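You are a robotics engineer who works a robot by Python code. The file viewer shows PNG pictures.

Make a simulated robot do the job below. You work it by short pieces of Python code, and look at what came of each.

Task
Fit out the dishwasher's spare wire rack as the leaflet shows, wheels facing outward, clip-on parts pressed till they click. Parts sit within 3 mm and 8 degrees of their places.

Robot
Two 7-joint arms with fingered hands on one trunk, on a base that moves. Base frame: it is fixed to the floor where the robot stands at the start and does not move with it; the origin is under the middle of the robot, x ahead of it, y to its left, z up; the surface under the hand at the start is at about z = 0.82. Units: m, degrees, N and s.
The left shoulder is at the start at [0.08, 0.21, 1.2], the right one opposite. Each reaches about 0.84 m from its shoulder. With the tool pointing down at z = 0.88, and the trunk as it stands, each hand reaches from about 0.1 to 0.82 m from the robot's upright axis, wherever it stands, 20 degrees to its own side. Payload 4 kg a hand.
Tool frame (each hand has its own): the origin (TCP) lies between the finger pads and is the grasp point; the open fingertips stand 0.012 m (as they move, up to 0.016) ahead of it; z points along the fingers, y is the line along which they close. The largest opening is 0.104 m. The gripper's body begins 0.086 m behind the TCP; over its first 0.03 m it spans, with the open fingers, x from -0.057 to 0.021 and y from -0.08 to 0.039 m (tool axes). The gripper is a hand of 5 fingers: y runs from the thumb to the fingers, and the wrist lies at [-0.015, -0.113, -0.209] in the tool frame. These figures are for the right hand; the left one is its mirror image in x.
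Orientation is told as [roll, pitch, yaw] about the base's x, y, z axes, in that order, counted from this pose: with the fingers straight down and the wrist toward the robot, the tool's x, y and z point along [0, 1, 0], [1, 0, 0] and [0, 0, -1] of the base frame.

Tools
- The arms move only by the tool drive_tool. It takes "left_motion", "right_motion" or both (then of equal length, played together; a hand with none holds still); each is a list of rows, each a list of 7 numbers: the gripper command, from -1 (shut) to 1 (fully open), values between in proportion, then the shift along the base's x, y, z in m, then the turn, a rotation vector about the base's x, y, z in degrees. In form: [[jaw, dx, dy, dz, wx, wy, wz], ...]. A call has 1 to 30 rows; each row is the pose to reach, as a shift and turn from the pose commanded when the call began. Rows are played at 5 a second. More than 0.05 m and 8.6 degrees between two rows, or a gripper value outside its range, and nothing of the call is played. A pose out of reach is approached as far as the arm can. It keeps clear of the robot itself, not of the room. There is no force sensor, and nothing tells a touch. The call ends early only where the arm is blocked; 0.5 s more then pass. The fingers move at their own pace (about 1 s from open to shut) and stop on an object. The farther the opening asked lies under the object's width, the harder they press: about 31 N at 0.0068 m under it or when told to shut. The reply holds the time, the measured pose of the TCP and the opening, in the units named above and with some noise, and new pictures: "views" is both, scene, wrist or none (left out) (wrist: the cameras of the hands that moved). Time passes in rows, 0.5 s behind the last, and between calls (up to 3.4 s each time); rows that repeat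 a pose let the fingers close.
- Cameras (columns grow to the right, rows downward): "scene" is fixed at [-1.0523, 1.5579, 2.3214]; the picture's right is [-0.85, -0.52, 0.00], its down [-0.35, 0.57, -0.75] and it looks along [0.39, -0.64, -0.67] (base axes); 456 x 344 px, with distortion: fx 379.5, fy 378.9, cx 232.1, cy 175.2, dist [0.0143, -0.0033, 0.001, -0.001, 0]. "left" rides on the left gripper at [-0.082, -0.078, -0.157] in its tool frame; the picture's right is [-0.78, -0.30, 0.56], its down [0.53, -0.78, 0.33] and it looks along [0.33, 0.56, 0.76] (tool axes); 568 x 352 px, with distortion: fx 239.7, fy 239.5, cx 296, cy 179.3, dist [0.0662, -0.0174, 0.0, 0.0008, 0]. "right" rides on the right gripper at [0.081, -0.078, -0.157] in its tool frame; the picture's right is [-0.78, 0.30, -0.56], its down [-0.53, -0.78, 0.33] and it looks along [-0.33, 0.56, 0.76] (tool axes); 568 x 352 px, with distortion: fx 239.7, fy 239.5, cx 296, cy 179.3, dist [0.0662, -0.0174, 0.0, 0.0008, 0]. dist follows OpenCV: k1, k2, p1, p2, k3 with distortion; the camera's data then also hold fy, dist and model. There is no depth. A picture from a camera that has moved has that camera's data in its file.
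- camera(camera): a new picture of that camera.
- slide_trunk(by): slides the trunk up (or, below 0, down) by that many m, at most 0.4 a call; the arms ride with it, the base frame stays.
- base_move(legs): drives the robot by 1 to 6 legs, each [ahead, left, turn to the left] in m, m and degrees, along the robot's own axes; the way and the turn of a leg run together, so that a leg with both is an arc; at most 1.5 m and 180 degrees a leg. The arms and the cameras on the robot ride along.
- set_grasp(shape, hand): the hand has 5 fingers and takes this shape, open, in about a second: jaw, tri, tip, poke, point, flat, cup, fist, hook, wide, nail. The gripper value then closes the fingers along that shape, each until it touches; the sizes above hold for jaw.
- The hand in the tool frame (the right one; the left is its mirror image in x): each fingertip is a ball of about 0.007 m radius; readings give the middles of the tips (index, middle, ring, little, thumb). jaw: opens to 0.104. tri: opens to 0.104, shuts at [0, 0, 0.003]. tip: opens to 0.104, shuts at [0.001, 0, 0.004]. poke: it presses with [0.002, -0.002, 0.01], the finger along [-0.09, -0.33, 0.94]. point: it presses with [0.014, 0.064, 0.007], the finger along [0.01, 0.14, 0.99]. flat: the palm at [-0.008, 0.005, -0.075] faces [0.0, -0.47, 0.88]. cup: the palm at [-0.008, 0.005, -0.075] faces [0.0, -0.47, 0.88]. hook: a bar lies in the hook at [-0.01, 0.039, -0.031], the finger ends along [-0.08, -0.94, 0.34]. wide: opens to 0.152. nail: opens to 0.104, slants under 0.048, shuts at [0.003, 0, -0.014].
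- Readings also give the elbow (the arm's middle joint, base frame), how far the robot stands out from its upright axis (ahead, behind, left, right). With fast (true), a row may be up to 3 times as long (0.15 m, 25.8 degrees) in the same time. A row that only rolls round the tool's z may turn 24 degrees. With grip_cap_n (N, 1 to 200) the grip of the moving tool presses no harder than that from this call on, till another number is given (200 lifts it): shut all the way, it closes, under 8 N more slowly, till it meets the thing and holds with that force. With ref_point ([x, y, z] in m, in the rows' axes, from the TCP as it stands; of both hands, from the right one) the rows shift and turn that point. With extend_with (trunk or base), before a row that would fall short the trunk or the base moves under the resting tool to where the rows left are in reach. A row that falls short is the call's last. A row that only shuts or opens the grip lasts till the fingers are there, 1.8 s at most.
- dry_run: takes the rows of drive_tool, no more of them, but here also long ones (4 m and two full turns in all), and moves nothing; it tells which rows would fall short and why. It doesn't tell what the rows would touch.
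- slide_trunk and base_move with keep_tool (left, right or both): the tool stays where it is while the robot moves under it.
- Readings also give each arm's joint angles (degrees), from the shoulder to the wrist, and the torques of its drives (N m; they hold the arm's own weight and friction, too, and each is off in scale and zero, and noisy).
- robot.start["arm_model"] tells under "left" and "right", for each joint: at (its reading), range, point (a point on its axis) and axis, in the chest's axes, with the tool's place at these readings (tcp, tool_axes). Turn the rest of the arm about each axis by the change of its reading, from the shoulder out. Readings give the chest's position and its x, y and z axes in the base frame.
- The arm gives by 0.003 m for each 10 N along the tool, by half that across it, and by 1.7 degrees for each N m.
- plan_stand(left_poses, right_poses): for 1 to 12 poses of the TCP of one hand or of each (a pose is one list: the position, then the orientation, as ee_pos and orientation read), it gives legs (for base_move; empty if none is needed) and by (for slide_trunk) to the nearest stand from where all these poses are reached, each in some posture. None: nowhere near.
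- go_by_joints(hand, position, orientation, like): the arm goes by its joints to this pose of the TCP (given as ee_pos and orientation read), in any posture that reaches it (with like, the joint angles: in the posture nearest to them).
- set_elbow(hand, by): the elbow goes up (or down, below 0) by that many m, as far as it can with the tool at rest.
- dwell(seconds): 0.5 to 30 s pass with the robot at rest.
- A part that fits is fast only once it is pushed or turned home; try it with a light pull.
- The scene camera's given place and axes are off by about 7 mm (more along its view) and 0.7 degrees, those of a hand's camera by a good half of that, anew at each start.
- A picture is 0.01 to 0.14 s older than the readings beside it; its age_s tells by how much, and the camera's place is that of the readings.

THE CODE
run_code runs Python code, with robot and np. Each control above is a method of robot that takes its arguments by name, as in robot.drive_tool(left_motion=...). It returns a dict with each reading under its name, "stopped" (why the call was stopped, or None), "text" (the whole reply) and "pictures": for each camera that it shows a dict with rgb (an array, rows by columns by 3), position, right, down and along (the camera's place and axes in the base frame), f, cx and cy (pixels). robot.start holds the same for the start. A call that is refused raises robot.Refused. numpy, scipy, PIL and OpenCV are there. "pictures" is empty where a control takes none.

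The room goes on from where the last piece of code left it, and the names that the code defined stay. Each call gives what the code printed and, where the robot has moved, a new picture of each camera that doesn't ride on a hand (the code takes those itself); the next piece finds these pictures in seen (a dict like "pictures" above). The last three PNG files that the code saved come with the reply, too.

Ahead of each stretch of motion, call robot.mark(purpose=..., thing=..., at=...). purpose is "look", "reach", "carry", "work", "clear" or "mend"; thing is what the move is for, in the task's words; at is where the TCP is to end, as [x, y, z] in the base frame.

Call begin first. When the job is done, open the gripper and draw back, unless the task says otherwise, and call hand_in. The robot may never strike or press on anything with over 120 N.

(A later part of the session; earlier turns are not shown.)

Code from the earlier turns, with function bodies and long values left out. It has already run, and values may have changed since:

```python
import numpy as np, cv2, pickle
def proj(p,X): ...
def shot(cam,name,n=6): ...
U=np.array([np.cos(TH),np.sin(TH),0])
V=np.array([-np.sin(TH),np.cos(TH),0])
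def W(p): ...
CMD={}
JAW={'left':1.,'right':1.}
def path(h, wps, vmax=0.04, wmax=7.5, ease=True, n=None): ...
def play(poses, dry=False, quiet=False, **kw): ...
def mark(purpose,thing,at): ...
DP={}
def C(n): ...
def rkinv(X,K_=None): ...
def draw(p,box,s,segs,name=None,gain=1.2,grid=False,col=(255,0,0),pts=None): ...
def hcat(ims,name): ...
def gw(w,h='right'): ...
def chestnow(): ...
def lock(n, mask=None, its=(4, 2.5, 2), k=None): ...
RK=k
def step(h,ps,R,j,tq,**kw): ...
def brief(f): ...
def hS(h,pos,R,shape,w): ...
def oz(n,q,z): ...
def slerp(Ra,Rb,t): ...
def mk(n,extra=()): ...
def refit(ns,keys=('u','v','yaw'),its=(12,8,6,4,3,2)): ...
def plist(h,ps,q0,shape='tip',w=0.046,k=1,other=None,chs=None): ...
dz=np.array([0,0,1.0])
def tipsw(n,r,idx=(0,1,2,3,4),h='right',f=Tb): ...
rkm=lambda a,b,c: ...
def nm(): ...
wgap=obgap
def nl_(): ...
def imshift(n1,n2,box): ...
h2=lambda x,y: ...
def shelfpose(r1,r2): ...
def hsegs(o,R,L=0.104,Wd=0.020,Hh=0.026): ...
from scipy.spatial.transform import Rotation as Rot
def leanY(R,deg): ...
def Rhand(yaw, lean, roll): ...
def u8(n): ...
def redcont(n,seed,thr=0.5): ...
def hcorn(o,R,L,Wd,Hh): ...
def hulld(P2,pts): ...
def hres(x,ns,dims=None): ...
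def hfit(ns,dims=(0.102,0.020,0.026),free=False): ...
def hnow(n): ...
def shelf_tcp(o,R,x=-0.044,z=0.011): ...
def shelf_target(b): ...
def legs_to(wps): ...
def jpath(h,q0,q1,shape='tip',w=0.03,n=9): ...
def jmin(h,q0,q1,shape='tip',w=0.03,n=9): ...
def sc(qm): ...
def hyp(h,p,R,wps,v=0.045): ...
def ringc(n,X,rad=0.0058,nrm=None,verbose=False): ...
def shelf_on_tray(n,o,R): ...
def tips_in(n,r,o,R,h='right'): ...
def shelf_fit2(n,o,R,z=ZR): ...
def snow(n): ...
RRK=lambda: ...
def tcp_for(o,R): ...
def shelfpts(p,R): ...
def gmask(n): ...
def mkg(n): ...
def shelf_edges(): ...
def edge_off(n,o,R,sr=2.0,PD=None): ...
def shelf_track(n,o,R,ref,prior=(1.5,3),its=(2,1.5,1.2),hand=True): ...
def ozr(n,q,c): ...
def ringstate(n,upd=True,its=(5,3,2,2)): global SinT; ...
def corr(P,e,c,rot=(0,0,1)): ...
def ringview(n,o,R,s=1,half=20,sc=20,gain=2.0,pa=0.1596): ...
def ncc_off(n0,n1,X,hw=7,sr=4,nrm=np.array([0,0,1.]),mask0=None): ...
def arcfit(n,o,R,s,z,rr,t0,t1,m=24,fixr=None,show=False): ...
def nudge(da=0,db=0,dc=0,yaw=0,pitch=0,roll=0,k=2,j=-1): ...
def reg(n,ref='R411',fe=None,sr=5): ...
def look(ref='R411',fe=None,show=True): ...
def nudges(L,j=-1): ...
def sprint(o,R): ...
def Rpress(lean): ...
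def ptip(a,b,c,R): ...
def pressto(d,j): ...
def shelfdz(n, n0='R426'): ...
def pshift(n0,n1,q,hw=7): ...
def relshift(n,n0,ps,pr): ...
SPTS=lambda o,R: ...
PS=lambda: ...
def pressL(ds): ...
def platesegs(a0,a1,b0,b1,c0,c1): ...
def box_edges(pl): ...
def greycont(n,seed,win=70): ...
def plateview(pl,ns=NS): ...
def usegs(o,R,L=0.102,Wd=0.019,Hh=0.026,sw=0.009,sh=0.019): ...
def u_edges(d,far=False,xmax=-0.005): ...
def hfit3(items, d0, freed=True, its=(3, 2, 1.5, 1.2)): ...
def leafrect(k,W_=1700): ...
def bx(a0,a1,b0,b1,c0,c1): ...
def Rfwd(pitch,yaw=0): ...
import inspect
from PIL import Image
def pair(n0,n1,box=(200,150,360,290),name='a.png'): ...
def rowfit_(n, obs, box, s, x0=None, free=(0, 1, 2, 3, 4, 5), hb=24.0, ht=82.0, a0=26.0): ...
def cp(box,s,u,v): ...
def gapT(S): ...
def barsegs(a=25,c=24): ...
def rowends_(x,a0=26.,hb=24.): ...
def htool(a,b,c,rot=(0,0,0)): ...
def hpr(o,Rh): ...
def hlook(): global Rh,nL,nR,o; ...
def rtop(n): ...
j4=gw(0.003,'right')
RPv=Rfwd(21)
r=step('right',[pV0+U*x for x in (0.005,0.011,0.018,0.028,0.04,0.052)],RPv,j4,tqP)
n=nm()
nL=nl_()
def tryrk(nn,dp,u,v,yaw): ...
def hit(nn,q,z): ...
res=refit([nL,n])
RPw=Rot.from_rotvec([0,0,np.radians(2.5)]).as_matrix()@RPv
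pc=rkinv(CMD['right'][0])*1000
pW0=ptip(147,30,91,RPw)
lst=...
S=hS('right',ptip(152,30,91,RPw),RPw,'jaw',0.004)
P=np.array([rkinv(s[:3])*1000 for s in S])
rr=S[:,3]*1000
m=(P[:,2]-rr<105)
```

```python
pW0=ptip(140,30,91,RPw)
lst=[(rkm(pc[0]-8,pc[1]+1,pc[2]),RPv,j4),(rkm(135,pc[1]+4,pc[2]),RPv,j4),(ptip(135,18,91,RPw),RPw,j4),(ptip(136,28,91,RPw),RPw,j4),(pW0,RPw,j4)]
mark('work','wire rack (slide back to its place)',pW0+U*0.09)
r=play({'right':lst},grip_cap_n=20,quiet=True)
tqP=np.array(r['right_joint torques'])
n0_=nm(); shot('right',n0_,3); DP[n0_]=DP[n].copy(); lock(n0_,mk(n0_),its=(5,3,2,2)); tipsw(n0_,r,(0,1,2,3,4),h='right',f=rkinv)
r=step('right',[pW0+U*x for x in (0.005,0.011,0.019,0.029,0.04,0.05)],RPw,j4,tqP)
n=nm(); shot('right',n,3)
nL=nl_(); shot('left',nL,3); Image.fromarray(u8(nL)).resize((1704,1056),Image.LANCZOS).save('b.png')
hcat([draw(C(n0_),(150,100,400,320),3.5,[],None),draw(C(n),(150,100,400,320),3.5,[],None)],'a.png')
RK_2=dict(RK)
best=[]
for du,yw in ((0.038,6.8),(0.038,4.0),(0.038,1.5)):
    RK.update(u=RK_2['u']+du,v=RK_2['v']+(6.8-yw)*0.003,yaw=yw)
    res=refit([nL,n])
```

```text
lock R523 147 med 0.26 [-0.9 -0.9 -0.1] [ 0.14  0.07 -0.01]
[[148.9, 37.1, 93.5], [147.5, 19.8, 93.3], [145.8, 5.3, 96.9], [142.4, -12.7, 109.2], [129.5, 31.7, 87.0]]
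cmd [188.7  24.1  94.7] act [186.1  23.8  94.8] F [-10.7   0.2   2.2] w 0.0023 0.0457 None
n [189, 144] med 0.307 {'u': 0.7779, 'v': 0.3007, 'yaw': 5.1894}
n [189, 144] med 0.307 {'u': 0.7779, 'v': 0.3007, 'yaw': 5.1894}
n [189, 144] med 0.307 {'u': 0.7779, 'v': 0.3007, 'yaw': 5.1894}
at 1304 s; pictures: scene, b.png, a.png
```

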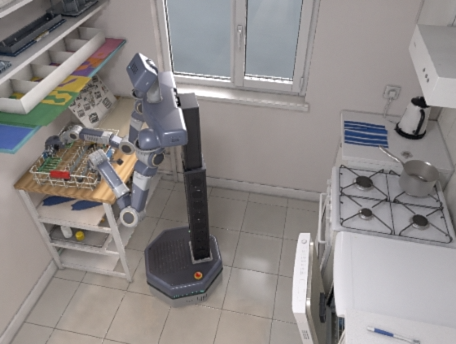

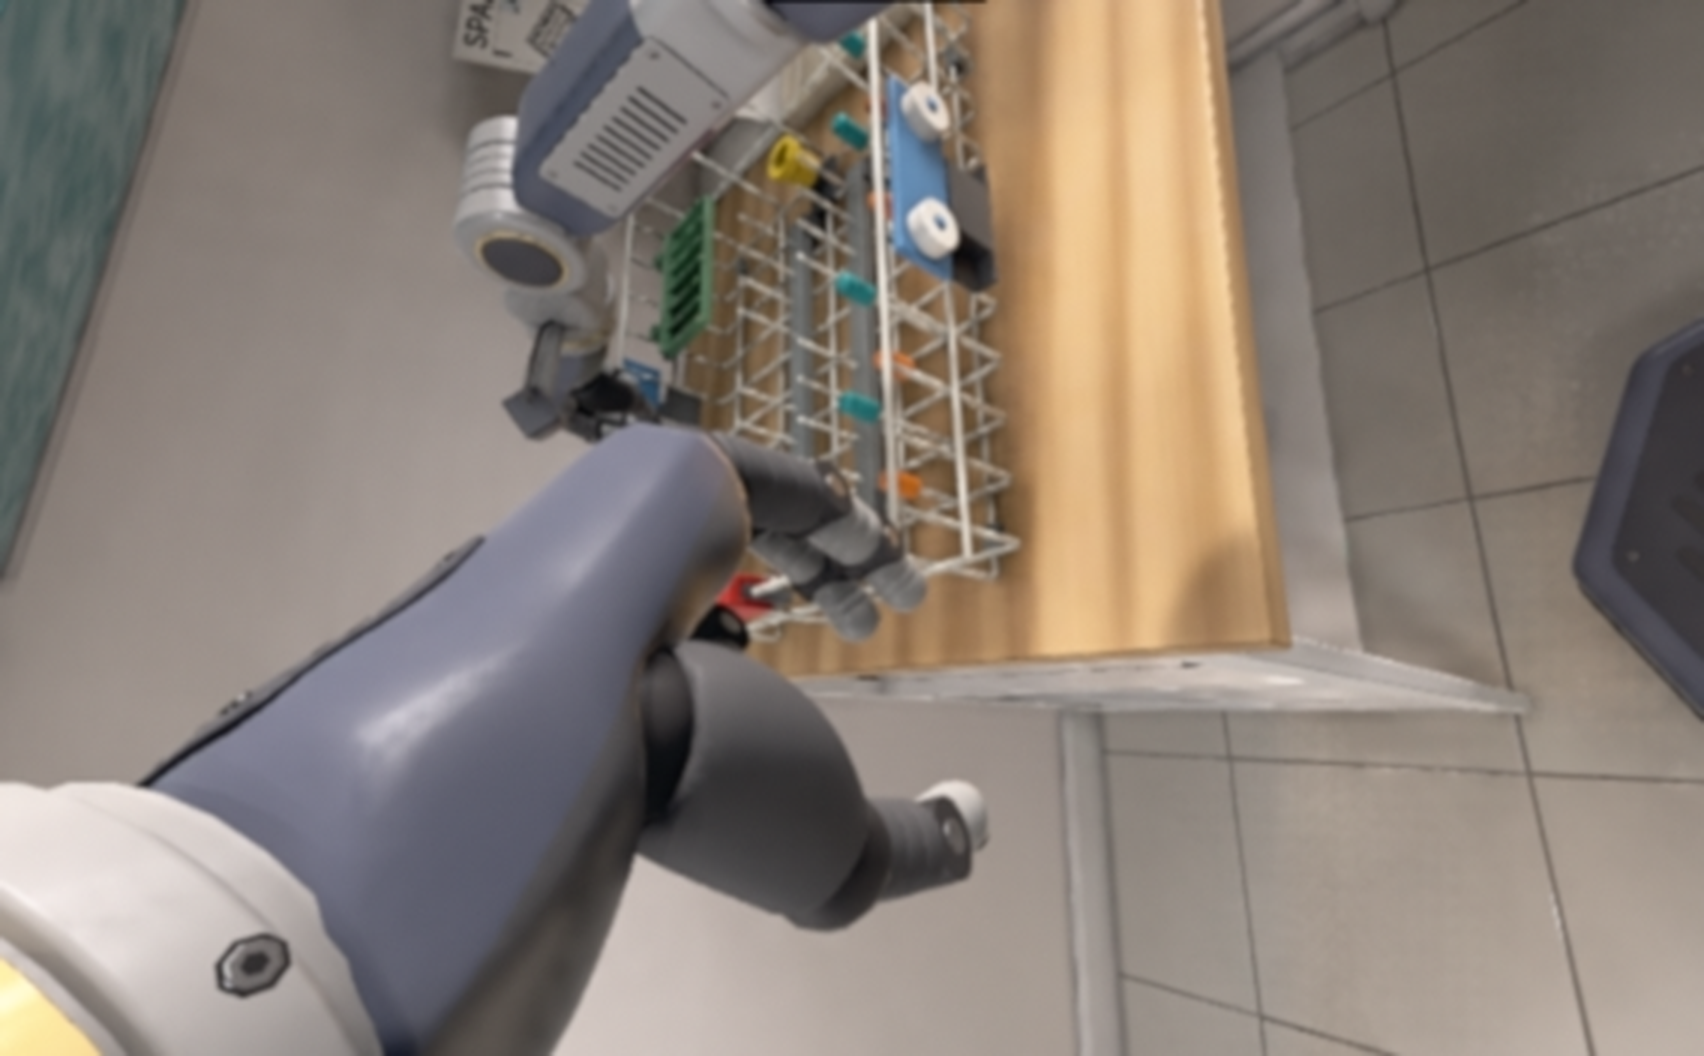

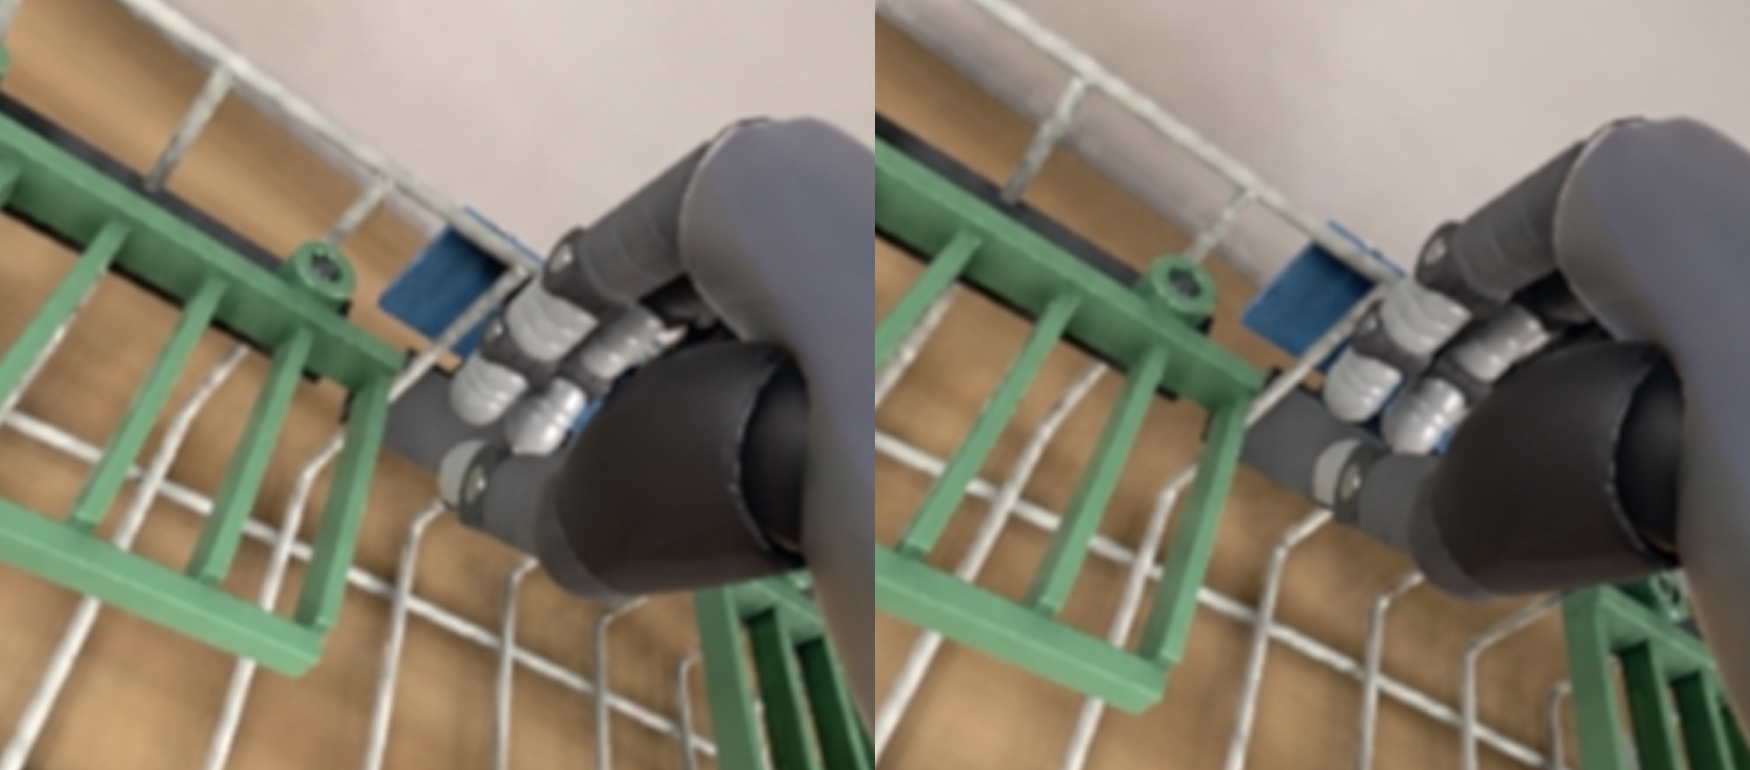

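```python
RK.update(u=res['u'],v=res['v'],yaw=res['yaw']); RK_3=dict(RK)
pW1=pW0+U*0.05
lst=[pW1+U*x-V*x*0.12 for x in (0.008,0.018,0.029,0.038,0.043)]
print(play({'right':[(p,RPw,j4) for p in lst]},dry=True)['text'][:60])
r=step('right',lst,RPw,j4,tqP)
n=nm(); shot('right',n,3)
nL=nl_(); shot('left',nL,3); Image.fromarray(u8(nL)).resize((1704,1056),Image.LANCZOS).save('b.png')
Image.fromarray(u8(n)).resize((1704,1056),Image.LANCZOS).save('a.png')
RK.update(u=RK_3['u']+0.043,v=RK_3['v']+0.001,yaw=3.0)
res=refit([nL,n]); RK.update(u=res['u'],v=res['v'],yaw=res['yaw'])
```

```text
every row is in reach
right fingertips at the last pose, as now bent (base frame): [[0.802, 0.651, 0.914], [0.811, 0.634, 0.913], [0.818, 0.62, 0.918], [0.819, 0.604, 0.93], [0.789, 0.637, 0.908]]
every row is in reach
right fingertips at the last pose, as 
cmd [190.3  20.8  94.7] act [184.3  22.   95.6] F [-12.9   0.2   1.9] w 0.0022 0.0457 None
n [179, 123] med 0.286 {'u': 0.8137, 'v': 0.3039, 'yaw': 4.1557}
at 1306 s; pictures: scene, b.png, a.png
```

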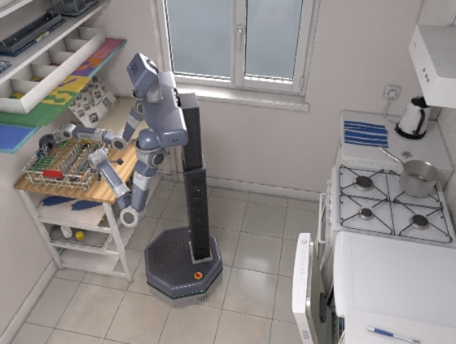

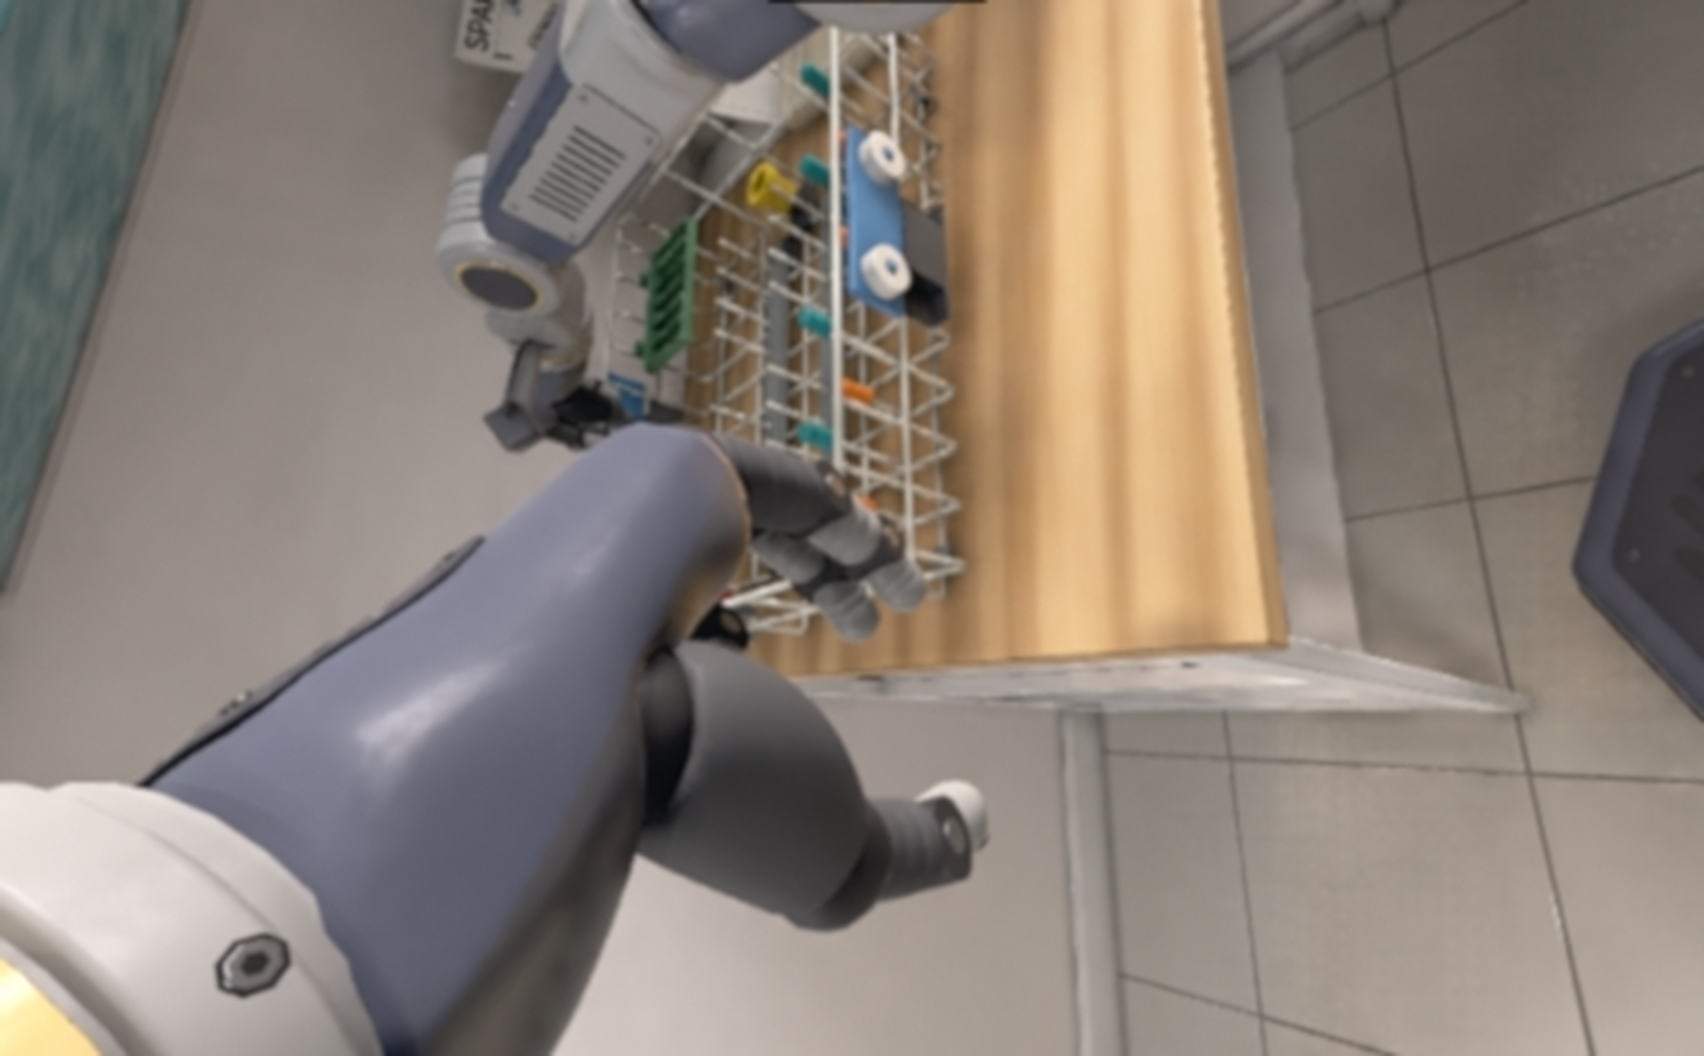

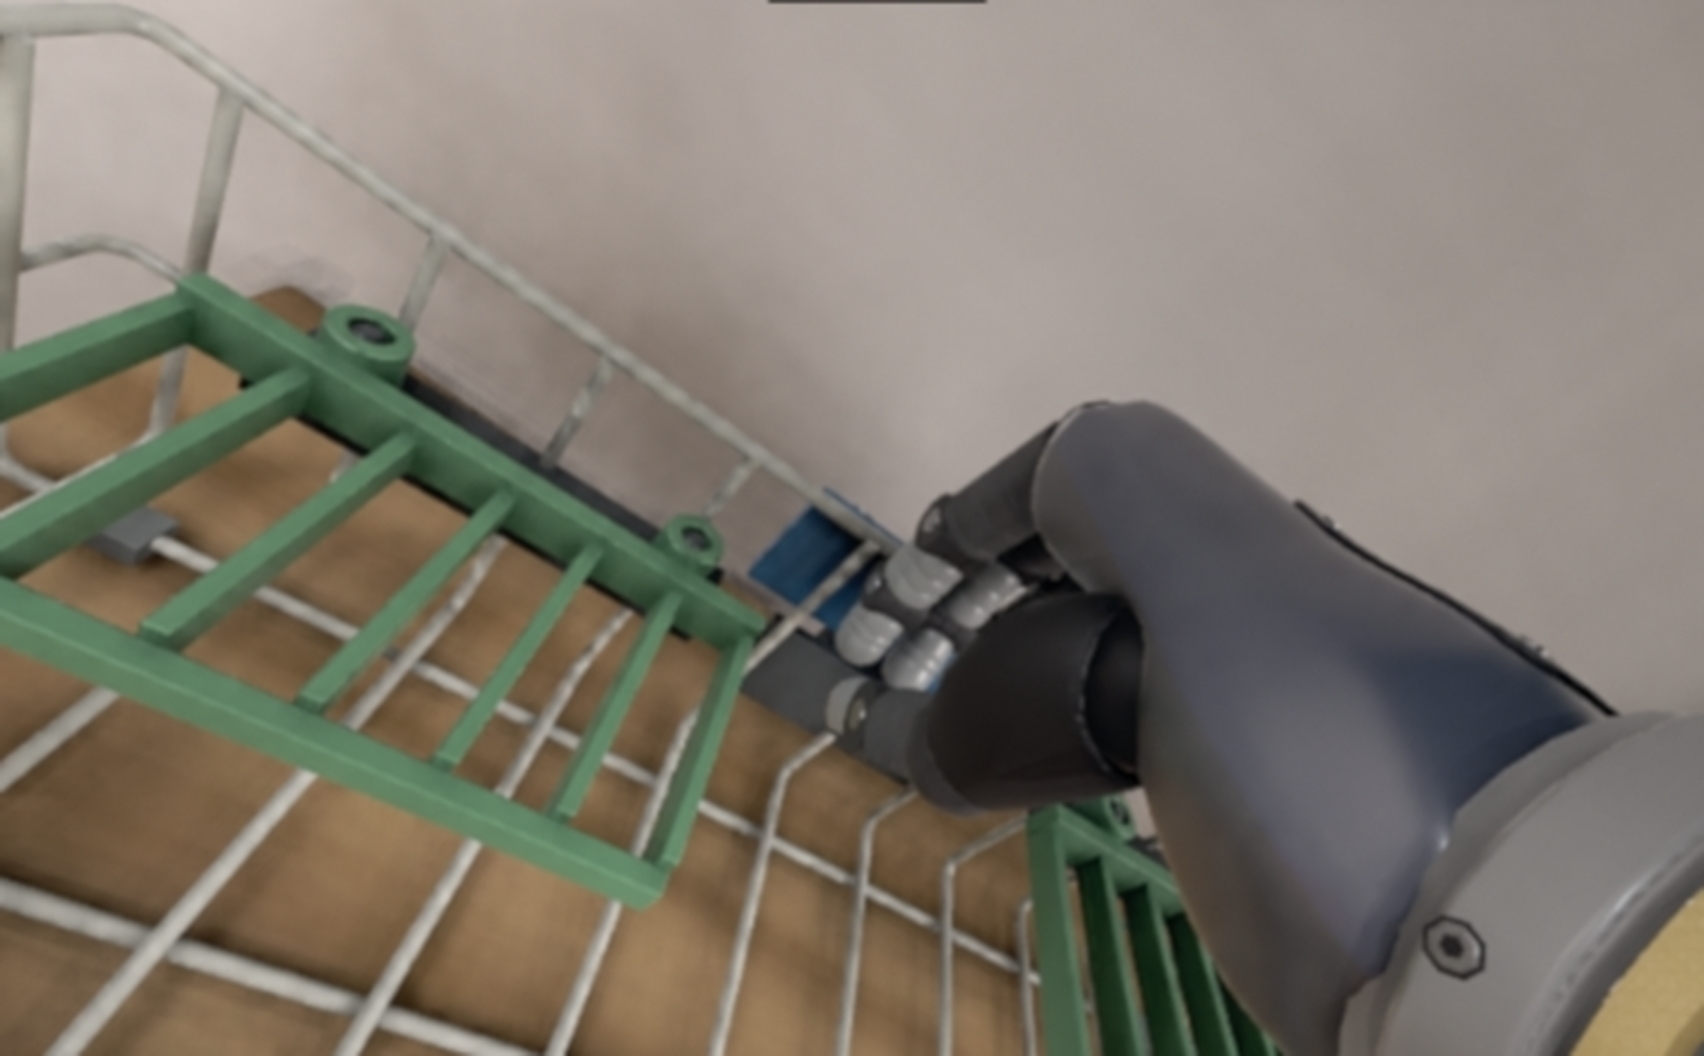

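```python
pc=rkinv(CMD['right'][0])*1000; print(pc)
RO=Rfwd(10)
pO=ptip(100,-95,142,RO)
j50=gw(0.05,'right')
wps=[(rkm(pc[0]-14,pc[1],pc[2]+1),RPw,j4),(rkm(pc[0]-24,pc[1]-5,122),RPw,j4),(ptip(116,0,140,RO),slerp(RPw,RO,0.5),gw(0.02,'right')),(pO,RO,j50)]
lstR=path('right',wps,vmax=0.028)
plist('right',[(p,R) for p,R,j in lstR],np.array(r['right_joint angles']),'jaw',0.02,1,None,chestnow())
print([wgap(hS('right',p,R,'jaw',max(0.004,(j+1)/2*0.104)))[0] for p,R,j in lstR])
cH=hyp('right',pO,RO,[]) if False else None
```

```text
[153.99821634  23.58352843  94.6909528 ]
0 [142.  24.  96.] room 0.129 tab 0.081 rackH -0.010 wireH 3.800 rackA 0.068  e 0.000 [ 16.  38.   6.  54.  -2. -34.  -3.]
1 [132.  20. 116.] room 0.108 tab 0.102 rackH -0.007 wireH 18.300 rackA 0.075  e 0.000 [ 16.  36.   6.  61.  -1. -39.  -3.]
2 [122.   8. 135.] room 0.081 tab 0.121 rackH 0.006 wireH 34.800 rackA 0.087  e 0.000 [ 17.  37.   6.  64.  -0. -47.  -4.]
3 [114. -11. 144.] room 0.063 tab 0.131 rackH 0.016 wireH 46.100 rackA 0.096  e 0.000 [ 19.  39.   7.  66.   1. -53.  -7.]
4 [110. -35. 145.] room 0.058 tab 0.132 rackH 0.017 wireH 49.500 rackA 0.098  e 0.000 [ 22.  40.   7.  66.   3. -55. -10.]
5 [106. -59. 145.] room 0.054 tab 0.133 rackH 0.018 wireH 52.900 rackA 0.100  e 0.000 [ 25.  40.   8.  65.   5. -57. -14.]
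6 [102. -83. 146.] room 0.050 tab 0.134 rackH 0.019 wireH 56.500 rackA 0.101  e 0.000 [ 27.  42.   9.  64.   7. -60. -17.]
7 [100. -95. 146.] room 0.048 tab 0.134 rackH 0.019 wireH 58.300 rackA 0.103  e 0.000 [ 29.  42.   9.  64.   7. -60. -18.]
[np.float64(10.3), np.float64(24.9), np.float64(37.2), np.float64(45.1), np.float64(46.0), np.float64(46.7), np.float64(47.3), np.float64(47.6)]
at 1306 s; pictures: none, as the robot has not moved
```

```python
pO=ptip(132,-62,138,RO)
wps=[(rkm(pc[0]-14,pc[1],pc[2]+1),RPw,j4),(rkm(pc[0]-22,pc[1]-5,120),RPw,j4),(ptip(130,-5,136,RO),slerp(RPw,RO,0.5),j4),(pO,RO,gw(0.012,'right'))]
lstR=path('right',wps,vmax=0.026)
plist('right',[(p,R) for p,R,j in lstR][-3:],np.array(r['right_joint angles']),'jaw',0.02,1,None,chestnow())
print([wgap(hS('right',p,R,'jaw',max(0.004,(j+1)/2*0.104)))[0] for p,R,j in lstR])
mark('clear','wire rack',W([0.50,0.10,1.02]))
r=play({'right':lstR})
n=nm(); shot('right',n,4); Image.fromarray(u8(n)).resize((1704,1056),Image.LANCZOS).save('a.png')
q=proj(C(n),np.array([rkm(195,0,100)]))[0]
draw(C(n),(int(q[0]-80),int(q[1]-60),int(q[0]+80),int(q[1]+60)),8,[],'b.png',gain=1.5)
```

```text
0 [130. -24. 140.] room 0.063 tab 0.128 rackH 0.013 wireH 30.900 rackA 0.098  e 0.001 [ 21.  43.   7.  59.   2. -52.  -9.]
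1 [131. -49. 141.] room 0.055 tab 0.130 rackH 0.015 wireH 30.500 rackA 0.103  e 0.000 [ 24.  46.   8.  56.   3. -54. -12.]
2 [132. -62. 142.] room 0.052 tab 0.130 rackH 0.015 wireH 30.200 rackA 0.106  e 0.000 [ 25.  47.   8.  55.   4. -56. -13.]
[np.float64(10.9), np.float64(25.0), np.float64(33.2), np.float64(35.1), np.float64(33.5), np.float64(32.7)]
t 1307.6 stopped None base [0.0033, 0.4464, 43.9] chest [0.0069, 0.4495, 1.2879]
  right uvz [0.9501 0.2505 0.9615] ori [ 0.1 -9.7  4.3] err [ 0.6 -1.1 -0.7] [0.1 0.3 0.2] w 0.0127 elb [0.513 0.265 1.062] 
    q [25.7, 46.1, 7.4, 56.6, 4.9, -56.5, -13.9] tq [0.29, 15.82, -1.53, 4.46, 0.01, 0.67, 0.23]
at 1308 s; pictures: scene, a.png, b.png
```

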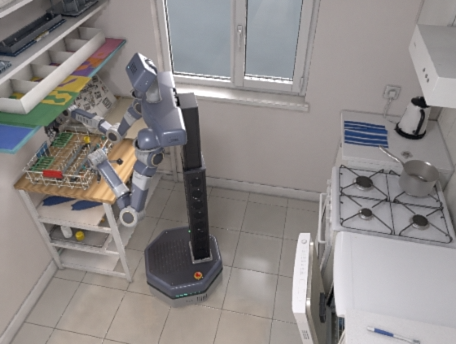

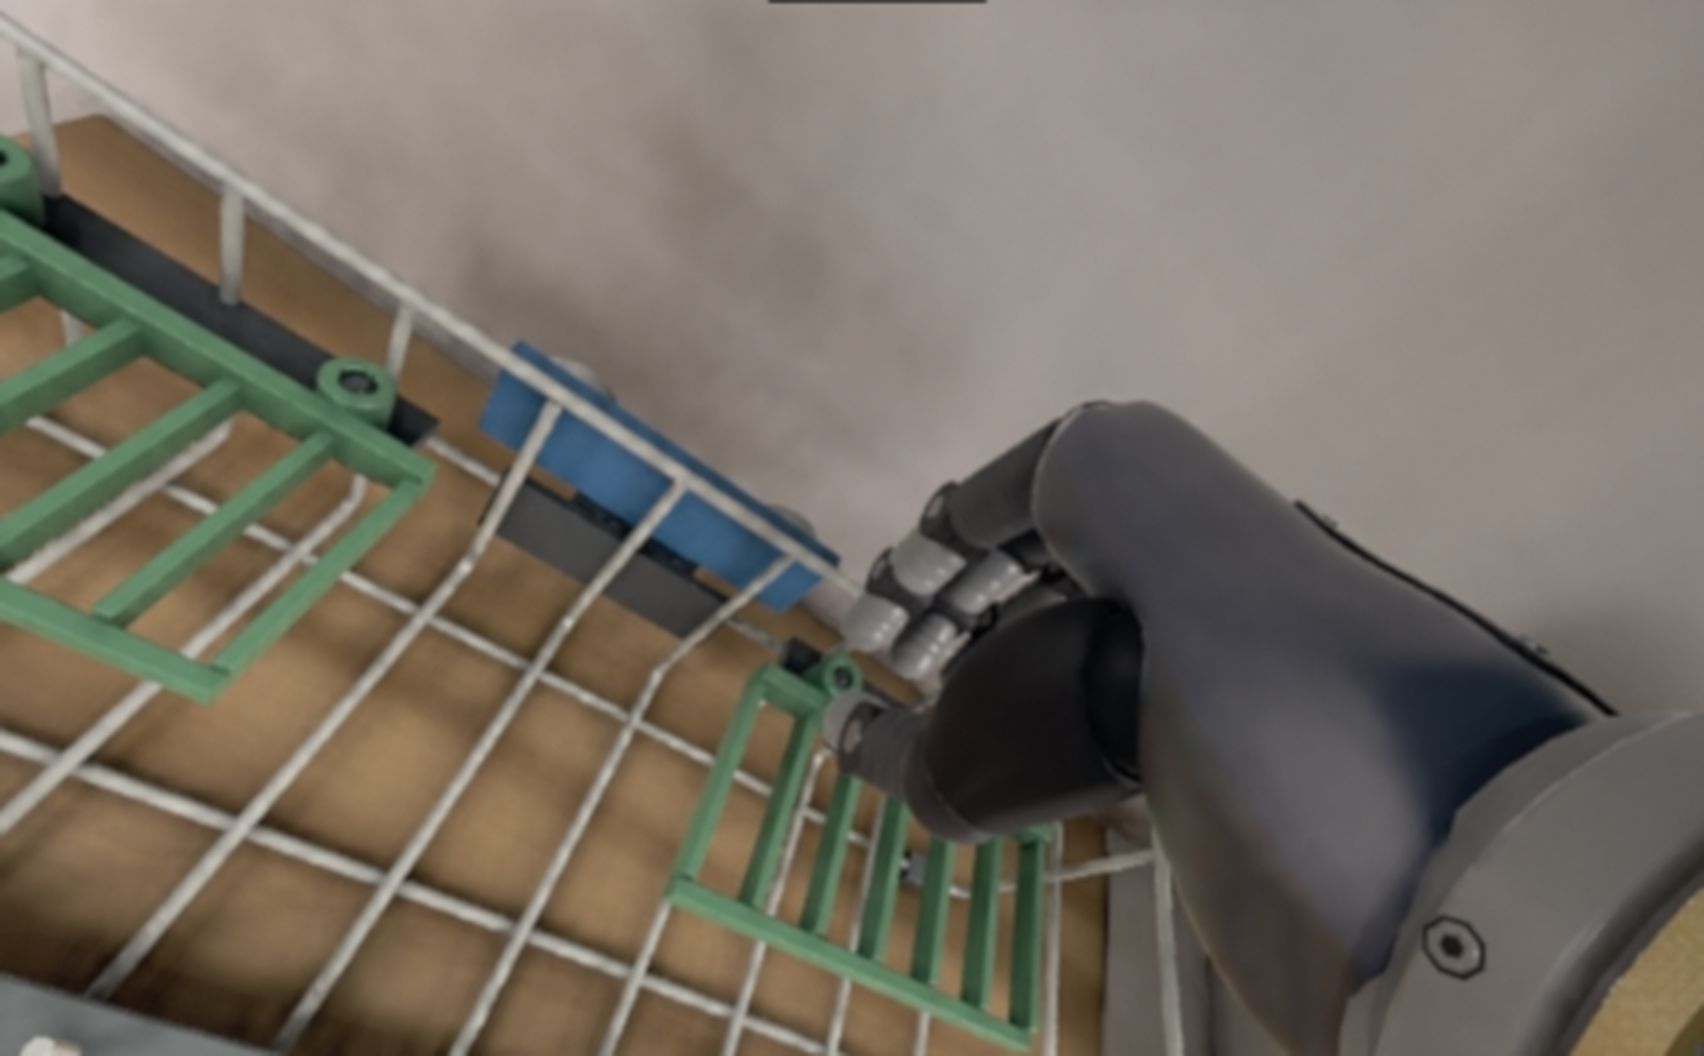

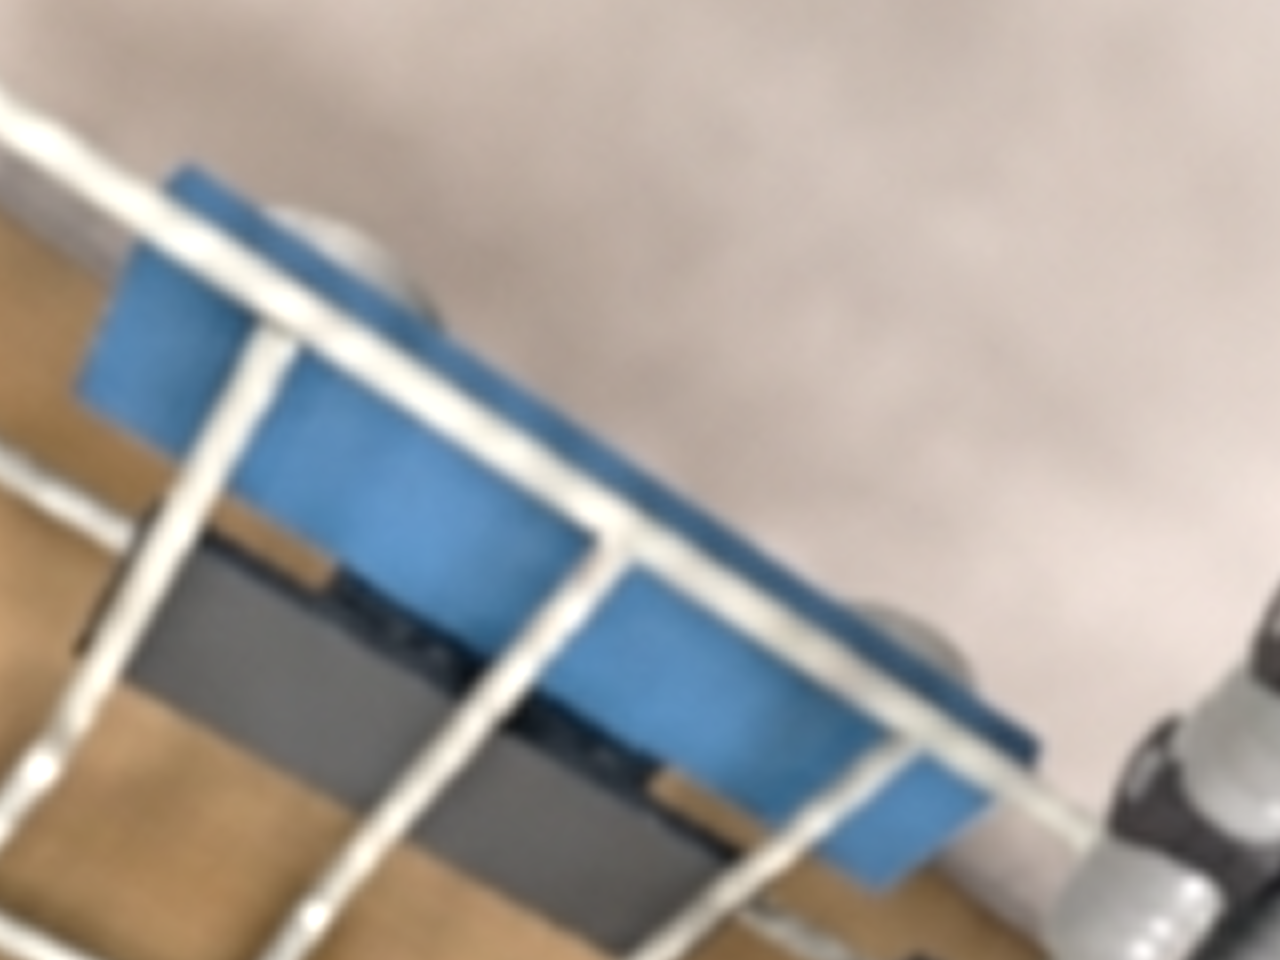

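```python
DP[n]=np.zeros(6); lock(n,mk(n),its=(6,4,2,2))
draw(C(n),(int(q[0]-80),int(q[1]-60),int(q[0]+80),int(q[1]+60)),8,list(platesegs(183,189,-57,57,70,109)),'b.png',gain=1.3,col=(255,0,0))
RE=Rhand(10,5,0)
pM=ptip(-150,-150,165,RO)
pE=W([0.52,0.06,1.02])
lstR=path('right',[(ptip(0,-105,148,RO),RO,gw(0.06,'right')),(pM,slerp(RO,RE,0.5),1.0),(pE,RE,1.0)],vmax=0.04)
plist('right',[(p,R) for p,R,j in lstR],np.array(r['right_joint angles']),'jaw',0.104,1,None,chestnow())
print(play({'right':lstR},dry=True)['text'][:40])
```

```text
lock R526 250 med 0.12 [ 0.2  0.2 -0.7] [0.14 0.15 0.06]
0 [113. -68. 143.] room 0.050 tab 0.124 rackH 0.009 wireH 28.300 rackA 0.099  e 0.000 [ 26.  43.   8.  62.   5. -59. -14.]
1 [ 75. -80. 146.] room 0.048 tab 0.127 rackH 0.012 wireH 49.000 rackA 0.100  e 0.001 [ 27.  37.   8.  73.   7. -64. -16.]
2 [ 38. -93. 149.] room 0.056 tab 0.130 rackH 0.015 wireH 81.300 rackA 0.103  e 0.000 [ 29.  31.   9.  82.   9. -68. -18.]
3 [   0. -105.  152.] room 0.075 tab 0.133 rackH 0.018 wireH 103.100 rackA 0.113  e 0.000 [ 30.  26.  10.  91.  11. -72. -20.]
4 [ -37. -116.  156.] room 0.094 tab 0.139 rackH 0.024 wireH 73.500 rackA 0.127  e 0.000 [ 33.  22.  12.  97.  14. -77. -23.]
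5 [ -75. -127.  160.] room 0.117 tab 0.142 rackH 0.029 wireH 48.400 rackA 0.143  e 0.000 [ 36.  19.  14. 103.  18. -83. -27.]
6 [-113. -139.  165.] room 0.138 tab 0.144 rackH 0.035 wireH 35.100 rackA 0.159  e 0.000 [ 39.  17.  16. 108.  21. -89. -30.]
7 [-150. -150.  169.] room 0.160 tab 0.147 rackH 0.041 wireH 50.000 rackA 0.175  e 0.000 [ 43.  15.  18. 113.  25. -95. -34.]
8 [-186. -166.  176.] room 0.174 tab 0.148 rackH 0.053 wireH 71.100 rackA 0.188  e 0.000 [  47.   14.   21.  116.   28. -102.  -38.]
9 [-222. -182.  183.] room 0.189 tab 0.147 rackH 0.059 wireH 60.700 rackA 0.196  e 0.001 [  52.   15.   24.  117.   31. -109.  -43.]
10 [-257. -198.  189.] room 0.208 tab 0.152 rackH 0.065 wireH 67.600 rackA 0.211  e 0.007 [  69.   16.   14.  118.   37. -115.  -45.]
11 [-293. -214.  196.] room 0.224 tab 0.181 rackH 0.077 wireH 88.300 rackA 0.253  e 1.008 [ 107.   18.  -20.  118.   49. -115.  -41.]
12 [-311. -222.  200.] room 0.232 tab 0.179 rackH 0.088 wireH 101.600 rackA 0.255  e 13.663 [ 107.   17.  -16.  119.   48. -115.  -45.]
every row is in reach
right fingertips at the last pose, as now bent (base frame): [[0.476, 0.241, 1.016], [0.486, 0.227, 1.014], [0.494, 0.212, 1.016], [0.504, 0.199, 1.028], [0.457, 0.222, 1.016]]
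every row is in reach
right fingertips a
at 1308 s; pictures: scene, b.png
```

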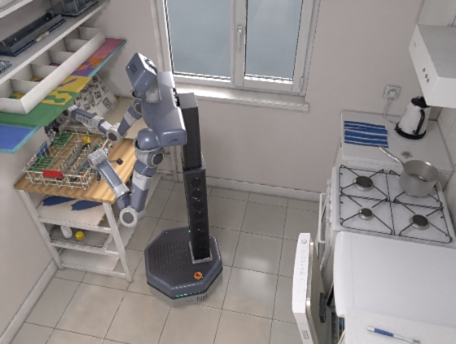

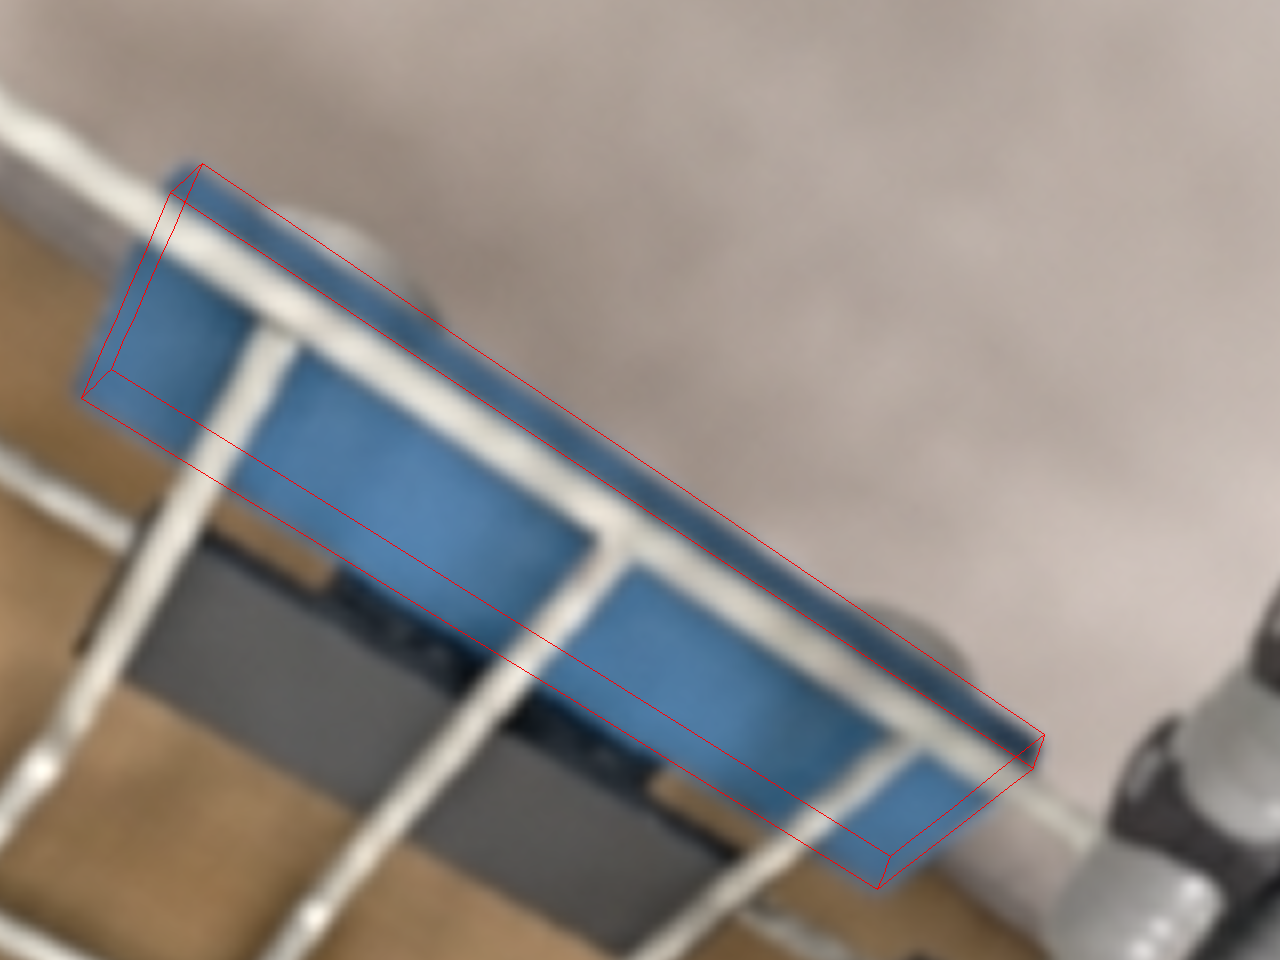

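```python
RE=Rfwd(22)
pM=ptip(-140,-170,168,Rfwd(16))
pE=W([0.57,-0.02,1.03])
lstR=path('right',[(ptip(0,-108,150,RO),Rfwd(12),gw(0.06,'right')),(pM,Rfwd(17),1.0),(pE,RE,1.0)],vmax=0.04)
plist('right',[(p,R) for p,R,j in lstR],np.array(r['right_joint angles']),'jaw',0.104,1,None,chestnow())
print(play({'right':lstR},dry=True)['text'][:40])
```

```text
0 [114. -68. 143.] room 0.051 tab 0.124 rackH 0.009 wireH 28.600 rackA 0.099  e 0.000 [ 26.  43.   8.  62.   5. -59. -14.]
1 [ 79. -80. 147.] room 0.049 tab 0.127 rackH 0.012 wireH 47.300 rackA 0.100  e 0.001 [ 27.  37.   8.  73.   7. -63. -16.]
2 [ 44. -92. 150.] room 0.057 tab 0.130 rackH 0.015 wireH 77.000 rackA 0.102  e 0.000 [ 29.  31.   9.  82.   9. -66. -18.]
3 [   9. -105.  153.] room 0.075 tab 0.132 rackH 0.017 wireH 109.800 rackA 0.111  e 0.000 [ 30.  26.  10.  90.  12. -69. -21.]
4 [ -25. -119.  157.] room 0.101 tab 0.135 rackH 0.020 wireH 81.200 rackA 0.125  e 0.000 [ 33.  21.  12.  97.  16. -72. -24.]
5 [ -59. -134.  161.] room 0.127 tab 0.138 rackH 0.023 wireH 56.400 rackA 0.139  e 0.000 [ 35.  16.  14. 103.  20. -74. -28.]
6 [ -92. -149.  166.] room 0.150 tab 0.142 rackH 0.027 wireH 36.000 rackA 0.158  e 0.001 [ 39.  12.  17. 108.  25. -76. -32.]
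7 [-126. -164.  170.] room 0.161 tab 0.145 rackH 0.030 wireH 30.200 rackA 0.178  e 0.001 [ 42.   9.  20. 113.  31. -78. -37.]
8 [-155. -185.  176.] room 0.170 tab 0.150 rackH 0.036 wireH 46.400 rackA 0.194  e 0.001 [ 47.   8.  23. 115.  36. -82. -42.]
9 [-180. -212.  183.] room 0.172 tab 0.156 rackH 0.053 wireH 68.000 rackA 0.206  e 0.001 [ 52.   9.  27. 114.  41. -88. -48.]
10 [-205. -239.  191.] room 0.172 tab 0.152 rackH 0.075 wireH 89.700 rackA 0.210  e 0.001 [ 57.  12.  30. 113.  45. -94. -53.]
11 [-229. -265.  198.] room 0.176 tab 0.148 rackH 0.100 wireH 93.900 rackA 0.203  e 0.001 [  63.   16.   33.  110.   47. -100.  -57.]
12 [-254. -292.  206.] room 0.183 tab 0.148 rackH 0.120 wireH 104.300 rackA 0.193  e 0.001 [  69.   20.   35.  107.   49. -106.  -61.]
13 [-267. -305.  210.] room 0.188 tab 0.149 rackH 0.131 wireH 111.300 rackA 0.190  e 0.000 [  72.   23.   36.  105.   49. -109.  -63.]
every row is in reach
right fingertips at the last pose, as now bent (base frame): [[0.552, 0.181, 1.03], [0.56, 0.166, 1.031], [0.565, 0.151, 1.033], [0.569, 0.135, 1.046], [0.532, 0.165, 1.021]]
every row is in reach
right fingertips a
at 1308 s; pictures: scene
```

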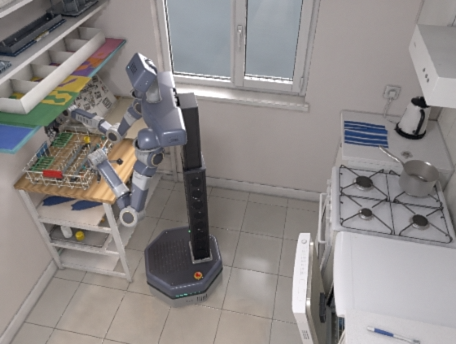

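```python
mark('clear','wire rack',pE)
r=play({'right':lstR[:9]},quiet=True)
nM=nm(); shot('right',nM,4)
pl,Rl=CMD['left']
k=len(lstR)-9
r=play({'right':lstR[9:],'left':[(pl+dz*0.002*(i+1),Rl,min(1.0,JAW['left']+0.3*(i+1))) for i in range(k)]})
DP[nM]=np.zeros(6); lock(nM,mk(nM),its=(6,4,2,2))
draw(C(nM),(0,0,440,352),3.5,barsegs()+barsegs(-55)+[(rkm(a,b,24),rkm(a,b,82)) for a in (25,-55) for b in (-125,-95,-65,-35,35,65,95,125)],'a.png',col=(255,0,0))
nE=nm(); shot('right',nE,4); Image.fromarray(u8(nE)).resize((1704,1056),Image.LANCZOS).save('b.png')
nL=nl_(); shot('left',nL,4); Image.fromarray(u8(nL)).resize((1704,1056),Image.LANCZOS).save('c.png')
```

```text
t 1311.9 stopped None base [0.0034, 0.4464, 43.9] chest [0.0053, 0.4485, 1.2875]
  right uvz [ 0.5682 -0.0203  1.0302] ori [  0.3 -22.    4.2] err [-1.8 -0.3  0.2] [0.3 0.  0.2] w 0.0986 elb [0.39  0.194 1.005] 
    q [71.8, 23.5, 36.7, 104.2, 48.7, -109.7, -63.2] tq [0.9, 8.98, -1.87, 2.99, 0.98, 0.29, 0.2]
  left uvz [0.4813 0.579  1.031 ] ori [ 15.    0.  -62.1] err [ 1.3 -1.   1. ] [-0.   0.  -0.1] w 0.0971 elb [0.211 0.793 1.039] 
    q [33.3, 35.1, -66.0, 121.4, 48.6, -89.5, -31.9] tq [-1.58, 7.81, 2.68, 2.29, 0.14, 0.75, 0.02]
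lock R527 530 med 0.1 [-0.2 -0.5  0.1] [ 0.02 -0.08  0.05]
at 1316 s; pictures: scene, a.png, b.png, c.png
```

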